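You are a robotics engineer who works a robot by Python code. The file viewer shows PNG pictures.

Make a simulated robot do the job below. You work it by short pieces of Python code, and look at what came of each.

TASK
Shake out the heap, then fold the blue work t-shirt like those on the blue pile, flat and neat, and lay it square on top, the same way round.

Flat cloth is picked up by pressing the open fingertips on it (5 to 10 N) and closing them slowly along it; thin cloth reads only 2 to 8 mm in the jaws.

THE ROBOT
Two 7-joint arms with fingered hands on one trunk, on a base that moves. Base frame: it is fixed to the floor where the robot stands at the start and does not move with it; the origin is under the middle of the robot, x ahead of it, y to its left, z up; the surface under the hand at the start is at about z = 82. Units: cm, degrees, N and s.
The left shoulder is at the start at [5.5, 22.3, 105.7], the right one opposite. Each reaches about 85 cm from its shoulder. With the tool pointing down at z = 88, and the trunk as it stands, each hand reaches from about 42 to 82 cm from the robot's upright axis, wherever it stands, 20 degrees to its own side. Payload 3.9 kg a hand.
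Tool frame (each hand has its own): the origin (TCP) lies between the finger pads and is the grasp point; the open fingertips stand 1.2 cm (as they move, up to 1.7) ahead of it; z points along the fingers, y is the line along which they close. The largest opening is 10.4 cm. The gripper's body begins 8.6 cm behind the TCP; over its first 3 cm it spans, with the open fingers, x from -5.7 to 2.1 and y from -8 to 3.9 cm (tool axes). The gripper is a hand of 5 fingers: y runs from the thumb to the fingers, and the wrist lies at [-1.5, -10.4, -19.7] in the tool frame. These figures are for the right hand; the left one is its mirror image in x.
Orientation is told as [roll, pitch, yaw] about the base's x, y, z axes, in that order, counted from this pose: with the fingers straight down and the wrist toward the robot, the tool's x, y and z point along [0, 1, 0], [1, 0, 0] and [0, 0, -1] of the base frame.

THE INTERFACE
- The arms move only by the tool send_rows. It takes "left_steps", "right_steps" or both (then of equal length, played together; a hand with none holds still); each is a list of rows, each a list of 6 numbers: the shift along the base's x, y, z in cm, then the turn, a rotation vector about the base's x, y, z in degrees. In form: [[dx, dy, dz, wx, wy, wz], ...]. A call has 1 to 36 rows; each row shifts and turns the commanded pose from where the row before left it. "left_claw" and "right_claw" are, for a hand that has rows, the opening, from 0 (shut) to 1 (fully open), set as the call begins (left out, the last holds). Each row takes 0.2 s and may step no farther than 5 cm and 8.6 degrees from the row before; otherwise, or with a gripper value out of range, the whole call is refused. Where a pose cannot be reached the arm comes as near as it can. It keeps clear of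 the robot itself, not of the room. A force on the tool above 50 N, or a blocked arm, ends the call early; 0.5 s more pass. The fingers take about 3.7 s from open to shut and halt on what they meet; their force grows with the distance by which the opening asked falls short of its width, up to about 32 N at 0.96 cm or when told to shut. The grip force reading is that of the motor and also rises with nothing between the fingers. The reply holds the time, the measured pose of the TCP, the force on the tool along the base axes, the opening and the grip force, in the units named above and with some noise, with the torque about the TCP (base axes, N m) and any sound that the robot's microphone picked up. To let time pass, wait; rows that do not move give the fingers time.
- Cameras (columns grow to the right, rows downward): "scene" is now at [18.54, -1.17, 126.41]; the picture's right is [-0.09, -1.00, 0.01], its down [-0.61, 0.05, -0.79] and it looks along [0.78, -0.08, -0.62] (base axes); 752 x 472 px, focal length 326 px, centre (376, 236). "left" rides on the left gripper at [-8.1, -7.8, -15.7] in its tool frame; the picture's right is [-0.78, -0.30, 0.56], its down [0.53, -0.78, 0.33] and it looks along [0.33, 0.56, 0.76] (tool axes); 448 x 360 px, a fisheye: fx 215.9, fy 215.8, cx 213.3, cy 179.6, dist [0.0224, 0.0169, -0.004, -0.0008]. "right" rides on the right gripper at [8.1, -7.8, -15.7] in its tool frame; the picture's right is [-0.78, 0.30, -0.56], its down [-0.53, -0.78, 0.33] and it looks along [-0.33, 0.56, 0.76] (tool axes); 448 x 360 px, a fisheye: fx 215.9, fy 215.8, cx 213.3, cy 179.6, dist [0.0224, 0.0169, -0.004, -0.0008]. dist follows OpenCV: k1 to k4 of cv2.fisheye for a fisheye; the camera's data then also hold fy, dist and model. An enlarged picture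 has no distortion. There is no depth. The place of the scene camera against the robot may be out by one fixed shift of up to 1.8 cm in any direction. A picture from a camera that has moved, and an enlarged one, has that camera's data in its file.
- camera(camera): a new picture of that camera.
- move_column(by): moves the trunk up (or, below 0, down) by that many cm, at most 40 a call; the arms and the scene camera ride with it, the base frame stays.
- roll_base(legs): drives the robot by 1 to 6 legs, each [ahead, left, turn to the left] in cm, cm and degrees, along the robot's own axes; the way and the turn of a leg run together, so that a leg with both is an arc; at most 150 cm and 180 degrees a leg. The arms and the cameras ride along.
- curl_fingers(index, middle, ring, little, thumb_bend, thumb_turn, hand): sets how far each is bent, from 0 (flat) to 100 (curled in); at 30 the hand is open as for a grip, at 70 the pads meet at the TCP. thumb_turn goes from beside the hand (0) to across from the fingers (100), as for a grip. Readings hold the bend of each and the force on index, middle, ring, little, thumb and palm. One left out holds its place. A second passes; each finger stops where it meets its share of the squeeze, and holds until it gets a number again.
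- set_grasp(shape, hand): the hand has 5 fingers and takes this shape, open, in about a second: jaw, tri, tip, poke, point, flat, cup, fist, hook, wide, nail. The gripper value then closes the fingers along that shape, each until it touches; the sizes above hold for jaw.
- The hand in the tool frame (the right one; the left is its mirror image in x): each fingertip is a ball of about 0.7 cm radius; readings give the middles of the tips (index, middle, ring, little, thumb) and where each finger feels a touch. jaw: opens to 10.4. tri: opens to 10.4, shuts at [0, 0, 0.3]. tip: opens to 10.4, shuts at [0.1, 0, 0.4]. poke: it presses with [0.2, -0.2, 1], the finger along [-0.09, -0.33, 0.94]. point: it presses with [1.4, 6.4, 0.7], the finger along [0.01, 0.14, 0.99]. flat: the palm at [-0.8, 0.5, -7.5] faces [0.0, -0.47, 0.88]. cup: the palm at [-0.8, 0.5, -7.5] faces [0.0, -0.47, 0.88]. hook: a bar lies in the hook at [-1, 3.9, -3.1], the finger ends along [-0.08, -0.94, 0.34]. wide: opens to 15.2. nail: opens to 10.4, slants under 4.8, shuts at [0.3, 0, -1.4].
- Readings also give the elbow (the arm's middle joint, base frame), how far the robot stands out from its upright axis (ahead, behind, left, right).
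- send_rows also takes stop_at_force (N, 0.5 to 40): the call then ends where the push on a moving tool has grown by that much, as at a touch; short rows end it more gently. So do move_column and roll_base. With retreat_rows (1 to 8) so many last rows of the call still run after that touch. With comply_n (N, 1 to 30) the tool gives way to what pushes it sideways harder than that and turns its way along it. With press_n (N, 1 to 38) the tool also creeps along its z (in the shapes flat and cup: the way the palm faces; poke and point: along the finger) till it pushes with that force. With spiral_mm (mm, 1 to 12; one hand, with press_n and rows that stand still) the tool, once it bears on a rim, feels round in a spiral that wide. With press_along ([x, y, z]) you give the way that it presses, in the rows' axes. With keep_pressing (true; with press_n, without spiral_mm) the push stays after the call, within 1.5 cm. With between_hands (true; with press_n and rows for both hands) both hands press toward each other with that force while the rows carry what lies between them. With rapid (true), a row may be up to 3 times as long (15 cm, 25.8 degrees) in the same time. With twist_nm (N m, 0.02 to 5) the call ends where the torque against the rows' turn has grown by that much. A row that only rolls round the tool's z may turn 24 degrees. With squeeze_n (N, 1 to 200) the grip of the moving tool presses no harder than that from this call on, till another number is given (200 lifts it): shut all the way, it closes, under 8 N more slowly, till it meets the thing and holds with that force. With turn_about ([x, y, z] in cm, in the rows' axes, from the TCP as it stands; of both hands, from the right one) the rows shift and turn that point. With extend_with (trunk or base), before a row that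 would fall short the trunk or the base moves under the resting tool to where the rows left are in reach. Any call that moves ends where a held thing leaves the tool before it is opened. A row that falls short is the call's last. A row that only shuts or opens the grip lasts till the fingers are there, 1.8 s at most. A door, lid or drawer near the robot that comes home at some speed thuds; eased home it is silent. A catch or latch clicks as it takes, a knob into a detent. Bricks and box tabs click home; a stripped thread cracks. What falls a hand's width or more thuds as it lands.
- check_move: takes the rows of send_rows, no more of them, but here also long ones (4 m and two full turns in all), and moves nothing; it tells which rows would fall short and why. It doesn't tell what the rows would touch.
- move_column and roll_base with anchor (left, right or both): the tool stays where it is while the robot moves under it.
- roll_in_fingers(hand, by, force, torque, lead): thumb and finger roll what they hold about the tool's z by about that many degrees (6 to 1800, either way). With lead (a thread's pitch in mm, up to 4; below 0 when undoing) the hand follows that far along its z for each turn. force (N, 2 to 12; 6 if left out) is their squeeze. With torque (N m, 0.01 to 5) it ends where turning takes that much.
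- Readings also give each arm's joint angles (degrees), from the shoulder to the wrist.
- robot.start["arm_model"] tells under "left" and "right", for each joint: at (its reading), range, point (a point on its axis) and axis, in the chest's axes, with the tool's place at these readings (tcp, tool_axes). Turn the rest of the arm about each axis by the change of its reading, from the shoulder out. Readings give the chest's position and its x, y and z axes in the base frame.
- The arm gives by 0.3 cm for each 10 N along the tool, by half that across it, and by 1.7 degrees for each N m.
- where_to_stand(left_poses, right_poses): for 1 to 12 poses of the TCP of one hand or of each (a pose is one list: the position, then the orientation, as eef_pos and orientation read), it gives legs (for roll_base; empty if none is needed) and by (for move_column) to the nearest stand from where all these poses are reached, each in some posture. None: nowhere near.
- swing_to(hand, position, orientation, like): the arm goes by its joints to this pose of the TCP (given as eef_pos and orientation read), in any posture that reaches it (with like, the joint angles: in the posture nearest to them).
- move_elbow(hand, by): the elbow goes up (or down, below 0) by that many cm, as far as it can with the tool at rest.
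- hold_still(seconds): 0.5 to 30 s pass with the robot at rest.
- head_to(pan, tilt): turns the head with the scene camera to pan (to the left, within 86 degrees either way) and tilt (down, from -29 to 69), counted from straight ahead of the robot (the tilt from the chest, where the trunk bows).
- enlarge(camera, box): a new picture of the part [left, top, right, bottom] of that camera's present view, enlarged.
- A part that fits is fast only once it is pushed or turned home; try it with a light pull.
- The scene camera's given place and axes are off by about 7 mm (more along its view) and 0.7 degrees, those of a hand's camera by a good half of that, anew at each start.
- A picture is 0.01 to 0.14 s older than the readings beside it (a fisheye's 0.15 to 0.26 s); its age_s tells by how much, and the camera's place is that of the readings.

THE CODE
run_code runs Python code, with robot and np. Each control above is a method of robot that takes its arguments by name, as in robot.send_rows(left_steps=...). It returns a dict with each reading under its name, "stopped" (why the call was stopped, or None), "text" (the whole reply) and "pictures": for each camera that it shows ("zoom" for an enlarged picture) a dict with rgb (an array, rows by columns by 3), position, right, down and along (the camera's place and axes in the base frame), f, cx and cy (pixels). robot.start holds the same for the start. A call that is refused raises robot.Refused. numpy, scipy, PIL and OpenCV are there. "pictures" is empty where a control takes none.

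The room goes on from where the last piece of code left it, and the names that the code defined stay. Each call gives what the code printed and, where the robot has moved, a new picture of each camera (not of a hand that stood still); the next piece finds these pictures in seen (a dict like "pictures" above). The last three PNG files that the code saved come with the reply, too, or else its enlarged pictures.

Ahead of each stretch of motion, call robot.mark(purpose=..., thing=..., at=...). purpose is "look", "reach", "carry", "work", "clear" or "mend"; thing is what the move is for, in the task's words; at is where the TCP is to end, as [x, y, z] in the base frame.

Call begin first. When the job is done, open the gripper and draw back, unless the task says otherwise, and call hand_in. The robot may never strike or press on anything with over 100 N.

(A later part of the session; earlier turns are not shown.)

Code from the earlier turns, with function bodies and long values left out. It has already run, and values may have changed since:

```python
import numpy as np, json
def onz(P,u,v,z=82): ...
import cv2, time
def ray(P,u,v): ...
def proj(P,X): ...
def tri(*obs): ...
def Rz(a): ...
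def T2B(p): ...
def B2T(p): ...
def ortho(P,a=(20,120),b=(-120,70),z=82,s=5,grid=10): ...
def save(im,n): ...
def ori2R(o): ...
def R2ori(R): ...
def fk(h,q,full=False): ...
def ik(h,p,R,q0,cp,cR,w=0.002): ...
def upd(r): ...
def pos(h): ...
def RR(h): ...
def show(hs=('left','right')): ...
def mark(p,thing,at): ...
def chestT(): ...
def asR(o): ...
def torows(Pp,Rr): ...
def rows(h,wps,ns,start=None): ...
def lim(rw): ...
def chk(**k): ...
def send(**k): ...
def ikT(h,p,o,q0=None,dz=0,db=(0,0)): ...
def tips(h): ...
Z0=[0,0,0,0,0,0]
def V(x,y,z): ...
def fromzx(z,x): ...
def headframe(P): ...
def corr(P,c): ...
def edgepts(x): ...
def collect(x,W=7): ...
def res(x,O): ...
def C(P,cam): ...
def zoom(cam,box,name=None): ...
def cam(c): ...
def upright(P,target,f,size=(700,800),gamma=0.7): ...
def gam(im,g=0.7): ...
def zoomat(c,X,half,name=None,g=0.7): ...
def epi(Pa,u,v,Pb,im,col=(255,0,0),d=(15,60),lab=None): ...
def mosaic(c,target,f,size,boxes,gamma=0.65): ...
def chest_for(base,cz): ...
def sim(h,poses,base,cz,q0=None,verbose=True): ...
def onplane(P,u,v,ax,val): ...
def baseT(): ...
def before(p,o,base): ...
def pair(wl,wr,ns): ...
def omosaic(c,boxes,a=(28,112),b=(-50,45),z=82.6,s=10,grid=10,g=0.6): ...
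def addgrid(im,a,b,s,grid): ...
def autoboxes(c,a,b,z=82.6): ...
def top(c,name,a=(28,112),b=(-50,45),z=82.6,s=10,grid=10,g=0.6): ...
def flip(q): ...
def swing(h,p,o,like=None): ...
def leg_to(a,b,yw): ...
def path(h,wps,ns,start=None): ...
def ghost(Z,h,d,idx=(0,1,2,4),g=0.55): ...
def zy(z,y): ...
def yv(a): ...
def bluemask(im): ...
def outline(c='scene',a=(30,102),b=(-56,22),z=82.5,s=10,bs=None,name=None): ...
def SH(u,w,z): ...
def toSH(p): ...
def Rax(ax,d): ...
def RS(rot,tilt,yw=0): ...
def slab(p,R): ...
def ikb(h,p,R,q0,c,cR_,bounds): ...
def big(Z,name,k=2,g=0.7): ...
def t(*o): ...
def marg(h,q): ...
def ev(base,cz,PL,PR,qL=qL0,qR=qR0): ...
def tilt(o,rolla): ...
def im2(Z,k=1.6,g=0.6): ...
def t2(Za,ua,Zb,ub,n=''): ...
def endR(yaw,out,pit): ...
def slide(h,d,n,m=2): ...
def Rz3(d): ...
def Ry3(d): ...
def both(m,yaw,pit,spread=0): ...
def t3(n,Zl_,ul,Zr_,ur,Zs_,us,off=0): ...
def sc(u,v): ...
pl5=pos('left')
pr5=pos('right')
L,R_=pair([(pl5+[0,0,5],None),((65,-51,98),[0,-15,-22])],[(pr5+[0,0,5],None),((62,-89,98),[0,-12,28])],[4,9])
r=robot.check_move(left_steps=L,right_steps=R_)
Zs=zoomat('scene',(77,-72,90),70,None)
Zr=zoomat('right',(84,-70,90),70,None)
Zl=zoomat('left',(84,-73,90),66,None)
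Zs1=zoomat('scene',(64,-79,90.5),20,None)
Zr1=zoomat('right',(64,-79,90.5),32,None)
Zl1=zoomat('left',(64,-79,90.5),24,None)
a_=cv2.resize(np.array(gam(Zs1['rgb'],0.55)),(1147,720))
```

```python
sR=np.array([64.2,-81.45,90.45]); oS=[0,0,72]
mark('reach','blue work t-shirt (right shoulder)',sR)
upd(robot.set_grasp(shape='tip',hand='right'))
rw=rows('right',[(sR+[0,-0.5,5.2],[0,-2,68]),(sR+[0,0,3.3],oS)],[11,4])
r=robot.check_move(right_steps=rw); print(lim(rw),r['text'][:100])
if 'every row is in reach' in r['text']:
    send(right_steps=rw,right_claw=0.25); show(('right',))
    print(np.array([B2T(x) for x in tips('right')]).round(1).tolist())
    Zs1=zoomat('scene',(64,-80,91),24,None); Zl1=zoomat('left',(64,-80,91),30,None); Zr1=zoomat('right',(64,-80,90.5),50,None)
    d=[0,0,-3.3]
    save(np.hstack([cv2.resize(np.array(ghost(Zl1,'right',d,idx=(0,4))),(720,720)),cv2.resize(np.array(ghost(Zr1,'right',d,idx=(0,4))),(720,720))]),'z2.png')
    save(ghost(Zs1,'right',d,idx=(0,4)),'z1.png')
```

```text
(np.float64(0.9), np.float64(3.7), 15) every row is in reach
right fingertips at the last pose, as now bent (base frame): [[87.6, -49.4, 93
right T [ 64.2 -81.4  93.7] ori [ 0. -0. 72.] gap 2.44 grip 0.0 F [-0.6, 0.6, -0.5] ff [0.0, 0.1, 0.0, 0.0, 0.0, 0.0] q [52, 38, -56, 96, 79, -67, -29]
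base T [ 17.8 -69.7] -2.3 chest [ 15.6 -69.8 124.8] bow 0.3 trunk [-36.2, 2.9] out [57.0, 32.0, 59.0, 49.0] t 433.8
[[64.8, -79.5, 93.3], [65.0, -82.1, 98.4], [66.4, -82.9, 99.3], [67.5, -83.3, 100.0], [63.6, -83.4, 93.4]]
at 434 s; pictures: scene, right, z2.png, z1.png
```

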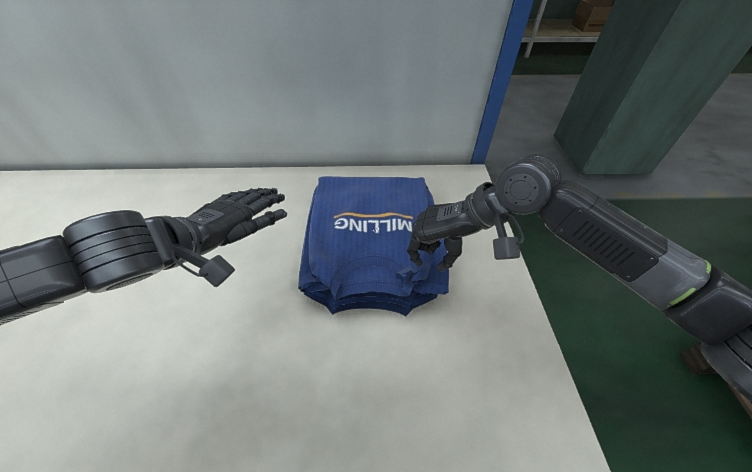

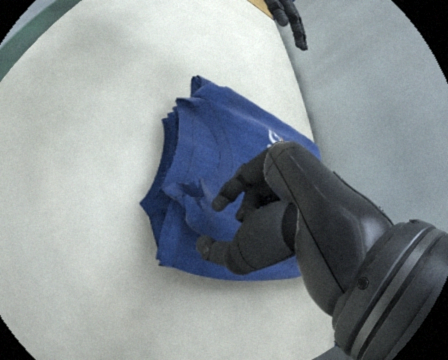

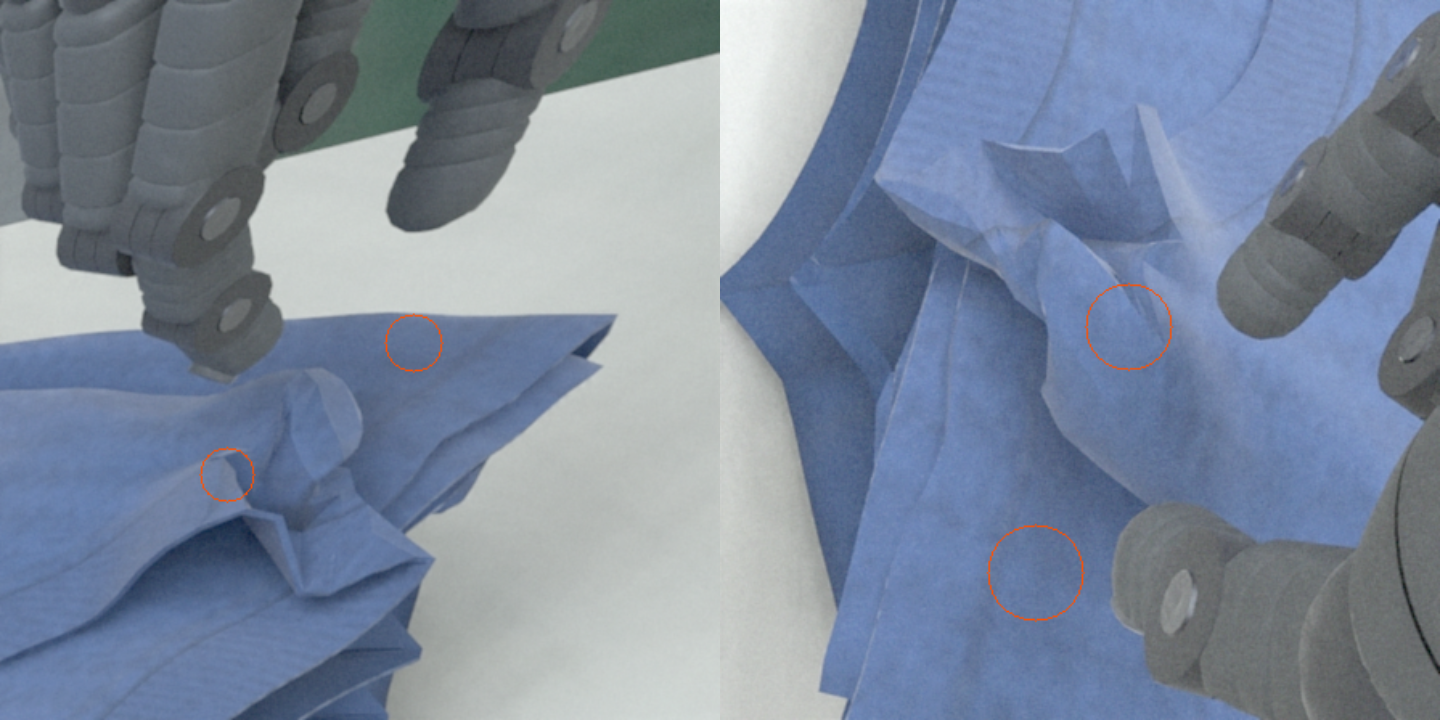

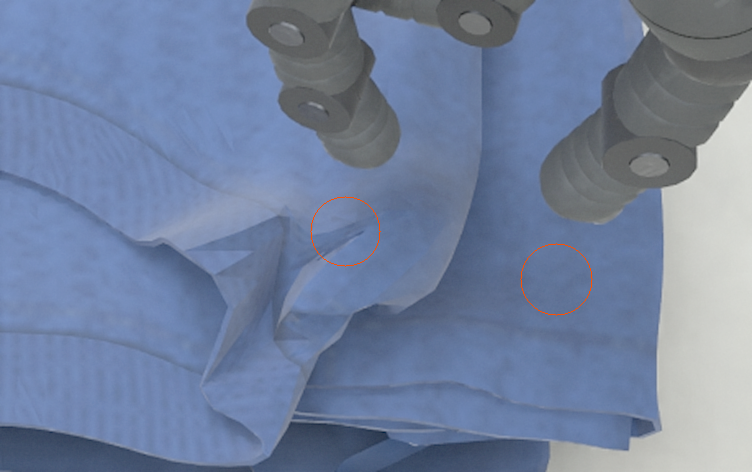

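```python
sR=np.array([64.2,-81.3,90.3])
send(right_steps=rows('right',[(sR,oS)],[5]))
mark('work','blue work t-shirt (smooth right shoulder)',sR+[-0.7,-2.2,0.4])
send(right_steps=[Z0]*5,right_claw=0,squeeze_n=10)
send(right_steps=rows('right',[(sR+[-0.3,-1.0,0.7],oS),(sR+[-0.8,-2.3,0.3],oS)],[3,4])); show(('right',))
Zs1=zoomat('scene',(65,-78,91),32,'z1.png'); Zl1=zoomat('left',(64,-80,91),34,None); Zr1=zoomat('right',(64,-80,90.5),60,None)
save(np.hstack([im2(Zl1,g=0.55),im2(Zr1,g=0.55)]),'z2.png')
```

```text
right T [ 63.4 -83.7  90.6] ori [-0.  0. 72.] gap 0.0 grip 10.6 F [-0.3, 1.1, -0.2] ff [0.1, 0.0, 0.0, 0.0, 0.0, 0.0] q [49, 41, -57, 96, 79, -64, -32]
base T [ 17.8 -69.7] -2.3 chest [ 15.6 -69.8 124.8] bow 0.3 trunk [-36.2, 2.9] out [57.0, 32.0, 59.0, 50.0] t 440.0
at 441 s; pictures: scene, right, z1.png, z2.png
```

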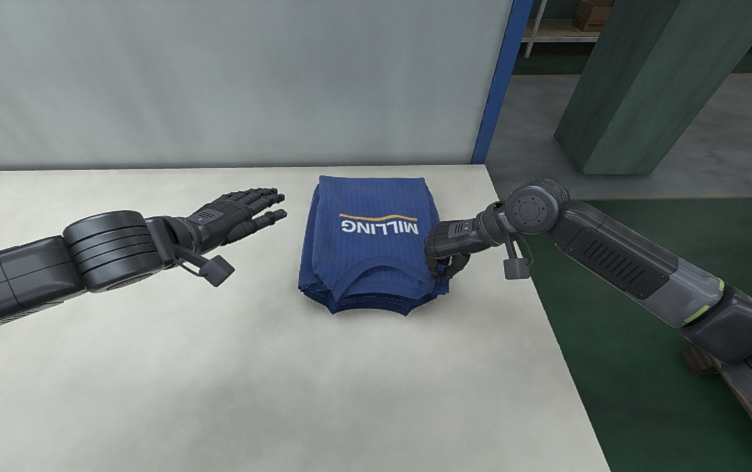

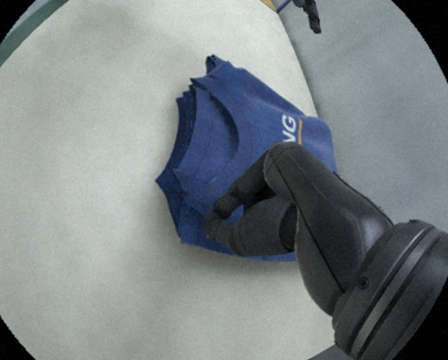

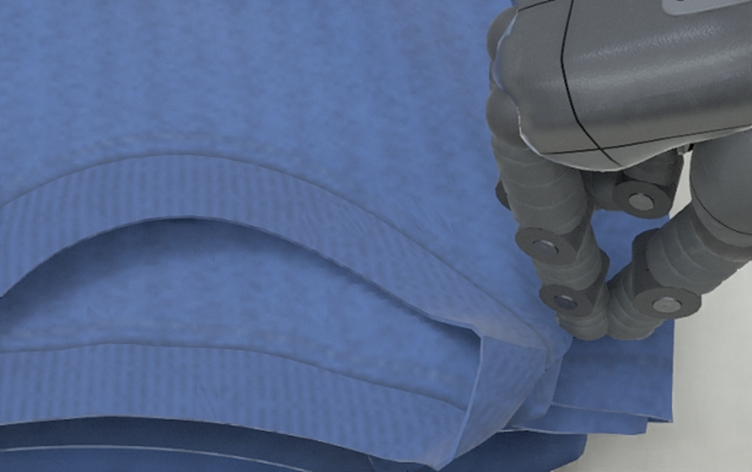

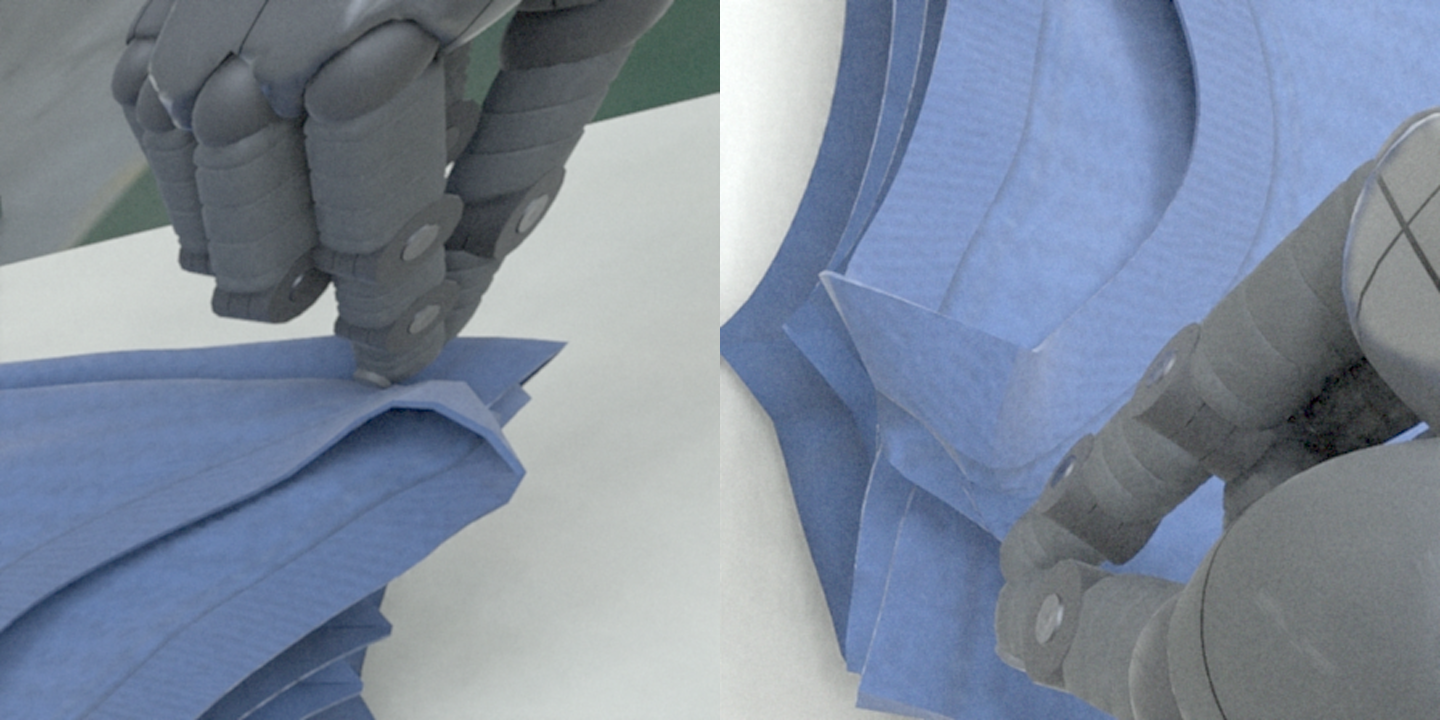

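```python
p6=pos('right')
send(right_steps=rows('right',[(p6+[0.3,0.6,-0.4],oS)],[3]))
mark('clear','blue work t-shirt',(56,-92,102))
send(right_steps=[Z0]*3,right_claw=0.22)
rw=rows('right',[(p6+[0.2,0.3,3.5],oS),((56,-92,102),[0,-10,40])],[3,8])
r=robot.check_move(right_steps=rw); print(lim(rw),r['text'][:100])
if 'every row is in reach' in r['text']:
    send(right_steps=rw); show(('right',))
Zs=zoomat('scene',(75,-72,90),75,'z1.png')
Zr=zoomat('right',(72,-74,90),85,None); Zl=zoomat('left',(76,-72,90),90,None)
save(np.hstack([im2(Zl,g=0.55),im2(Zr,g=0.55)]),'z2.png')
top('scene','top1.png',a=(52,104),b=(-95,-48),z=89.5,s=14,grid=5)
```

```text
(np.float64(2.2), np.float64(4.2), 11) every row is in reach
right fingertips at the last pose, as now bent (base frame): [[84.7, -66.1, 10
right T [ 55.9 -92.1 102.1] ori [  0. -10.  40.] gap 2.04 grip 0.0 F [-0.5, 0.5, -0.5] ff [0.1, 0.0, 0.0, 0.0, 0.0, 0.1] q [37, 73, -42, 131, 69, -50, 12]
base T [ 17.8 -69.7] -2.3 chest [ 15.5 -69.9 124.8] bow 0.2 trunk [-36.2, 2.9] out [57.0, 32.0, 58.0, 61.0] t 448.9
at 449 s; pictures: scene, right, z1.png, z2.png, top1.png
```

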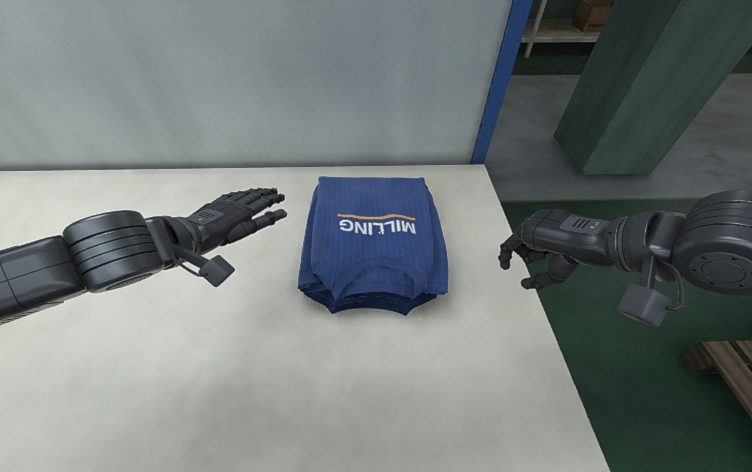

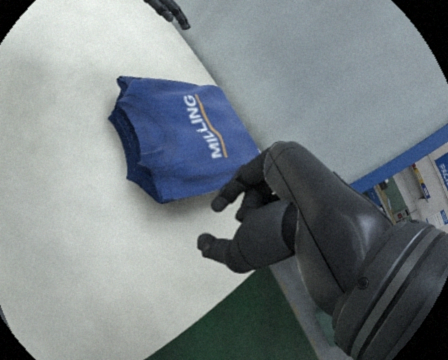

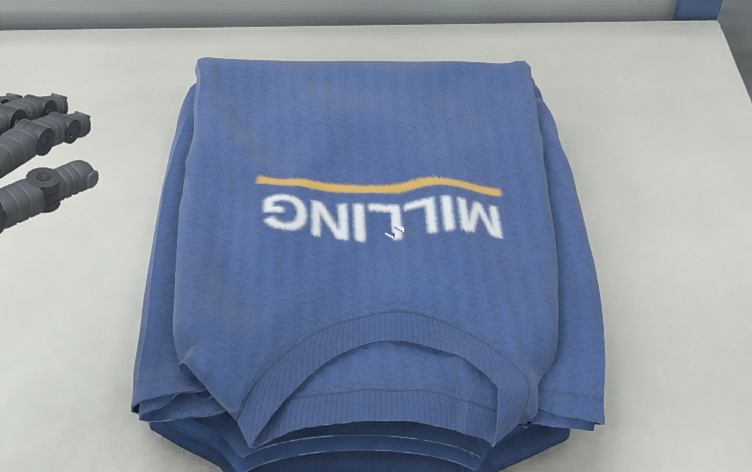

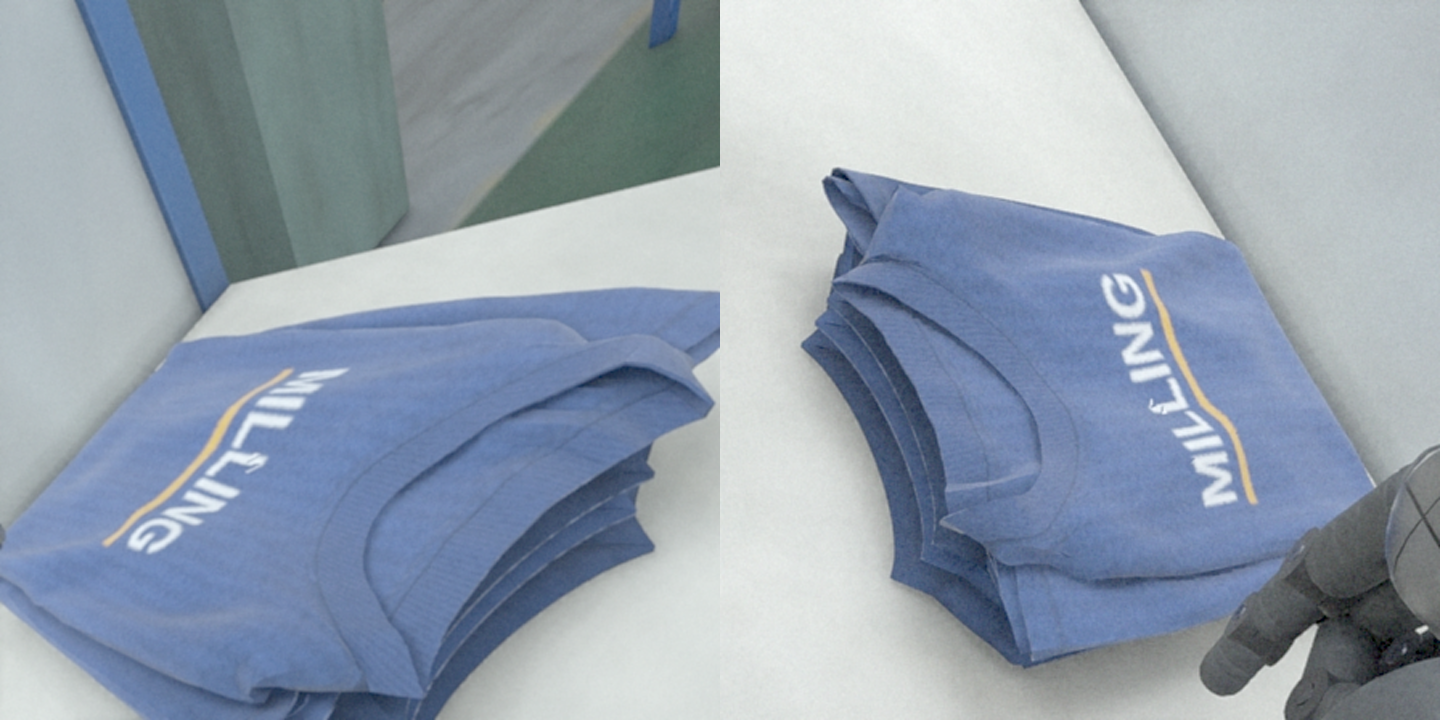

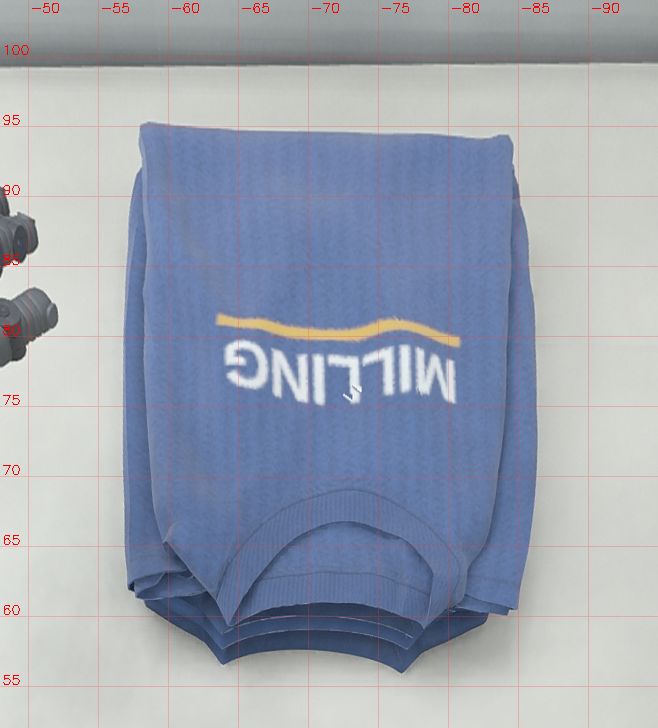

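```python
mark('clear','blue work t-shirt',(54,-95,107))
L,R_=pair([((55,-47,103),[0,-12,-28])],[((54,-95,107),[0,-10,36])],[10])
r=robot.check_move(left_steps=L,right_steps=R_); print(r['text'][:100])
if 'every row is in reach' in r['text']:
    send(left_steps=L+[Z0]*4,right_steps=R_+[Z0]*4,right_claw=1); show()
Zs=zoomat('scene',(73,-72,89),85,'z1.png')
top('scene','top1.png',a=(52,104),b=(-95,-48),z=89.5,s=14,grid=5)
```

```text
every row is in reach
left fingertips at the last pose, as now bent (base frame): [[76.2, -28.1, 107
left T [ 55.1 -46.9 102.9] ori [  0. -12. -28.] gap 9.58 grip 0.2 F [0.2, 0.1, 0.2] ff [0.0, 0.0, 0.1, 0.0, 0.0, 0.0] q [59, 87, -70, 141, 50, -43, 43]
right T [ 54.1 -95.  106.9] ori [  0. -10.  36.] gap 9.29 grip 0.1 F [-0.1, 0.6, -0.5] ff [0.1, 0.0, 0.0, 0.0, 0.0, 0.0] q [39, 83, -37, 135, 77, -49, 15]
base T [ 17.8 -69.7] -2.3 chest [ 15.4 -69.9 124.8] bow 0.2 trunk [-36.2, 2.9] out [47.0, 33.0, 62.0, 62.0] t 452.6
at 455 s; pictures: scene, right, left, z1.png, top1.png
```

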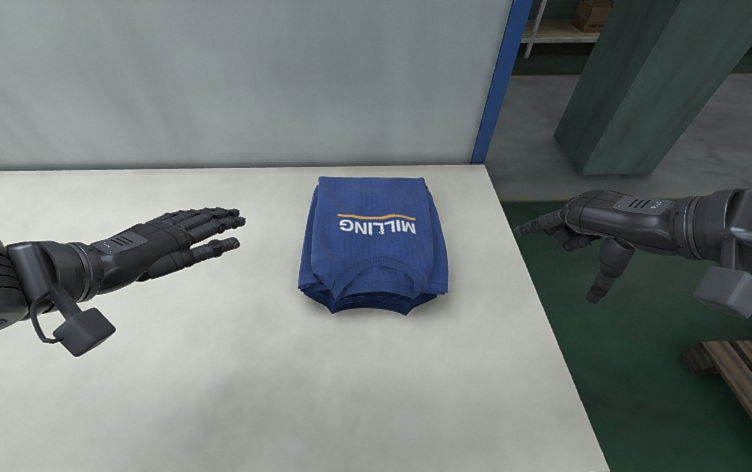

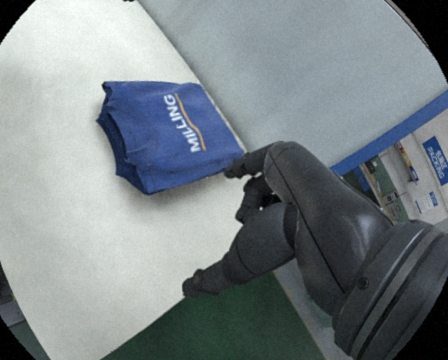

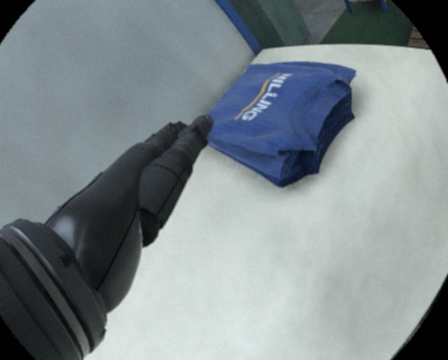

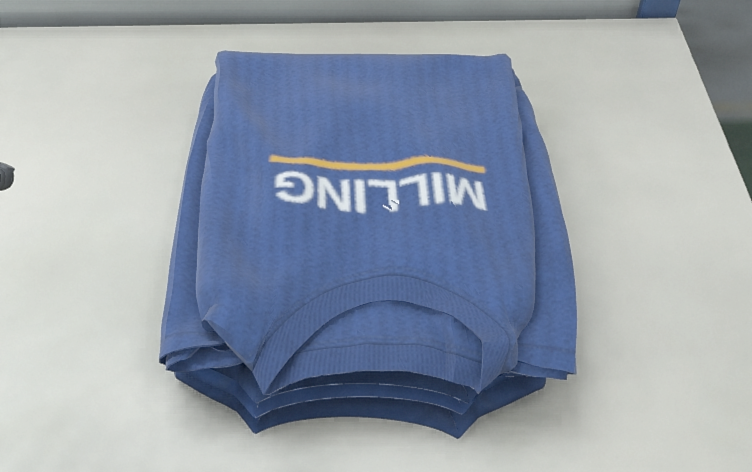

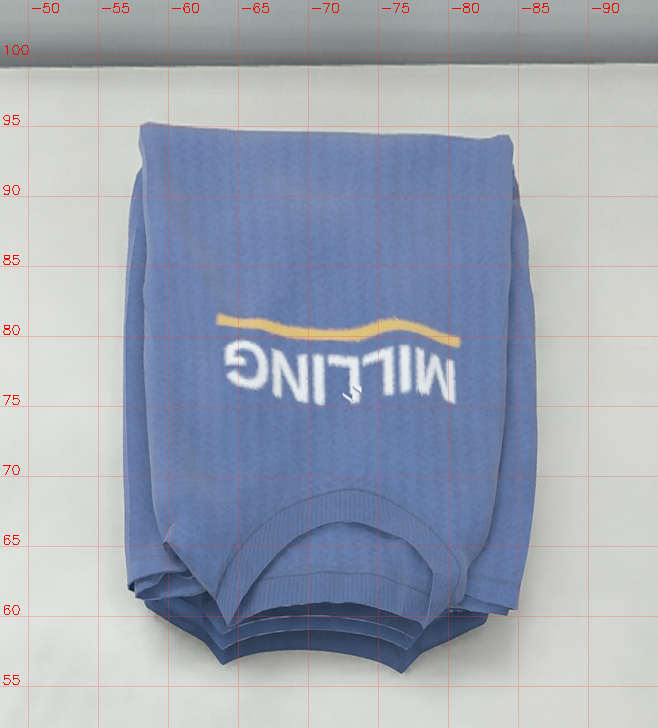

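Request:
hand_in()

```text
Handed in.
```

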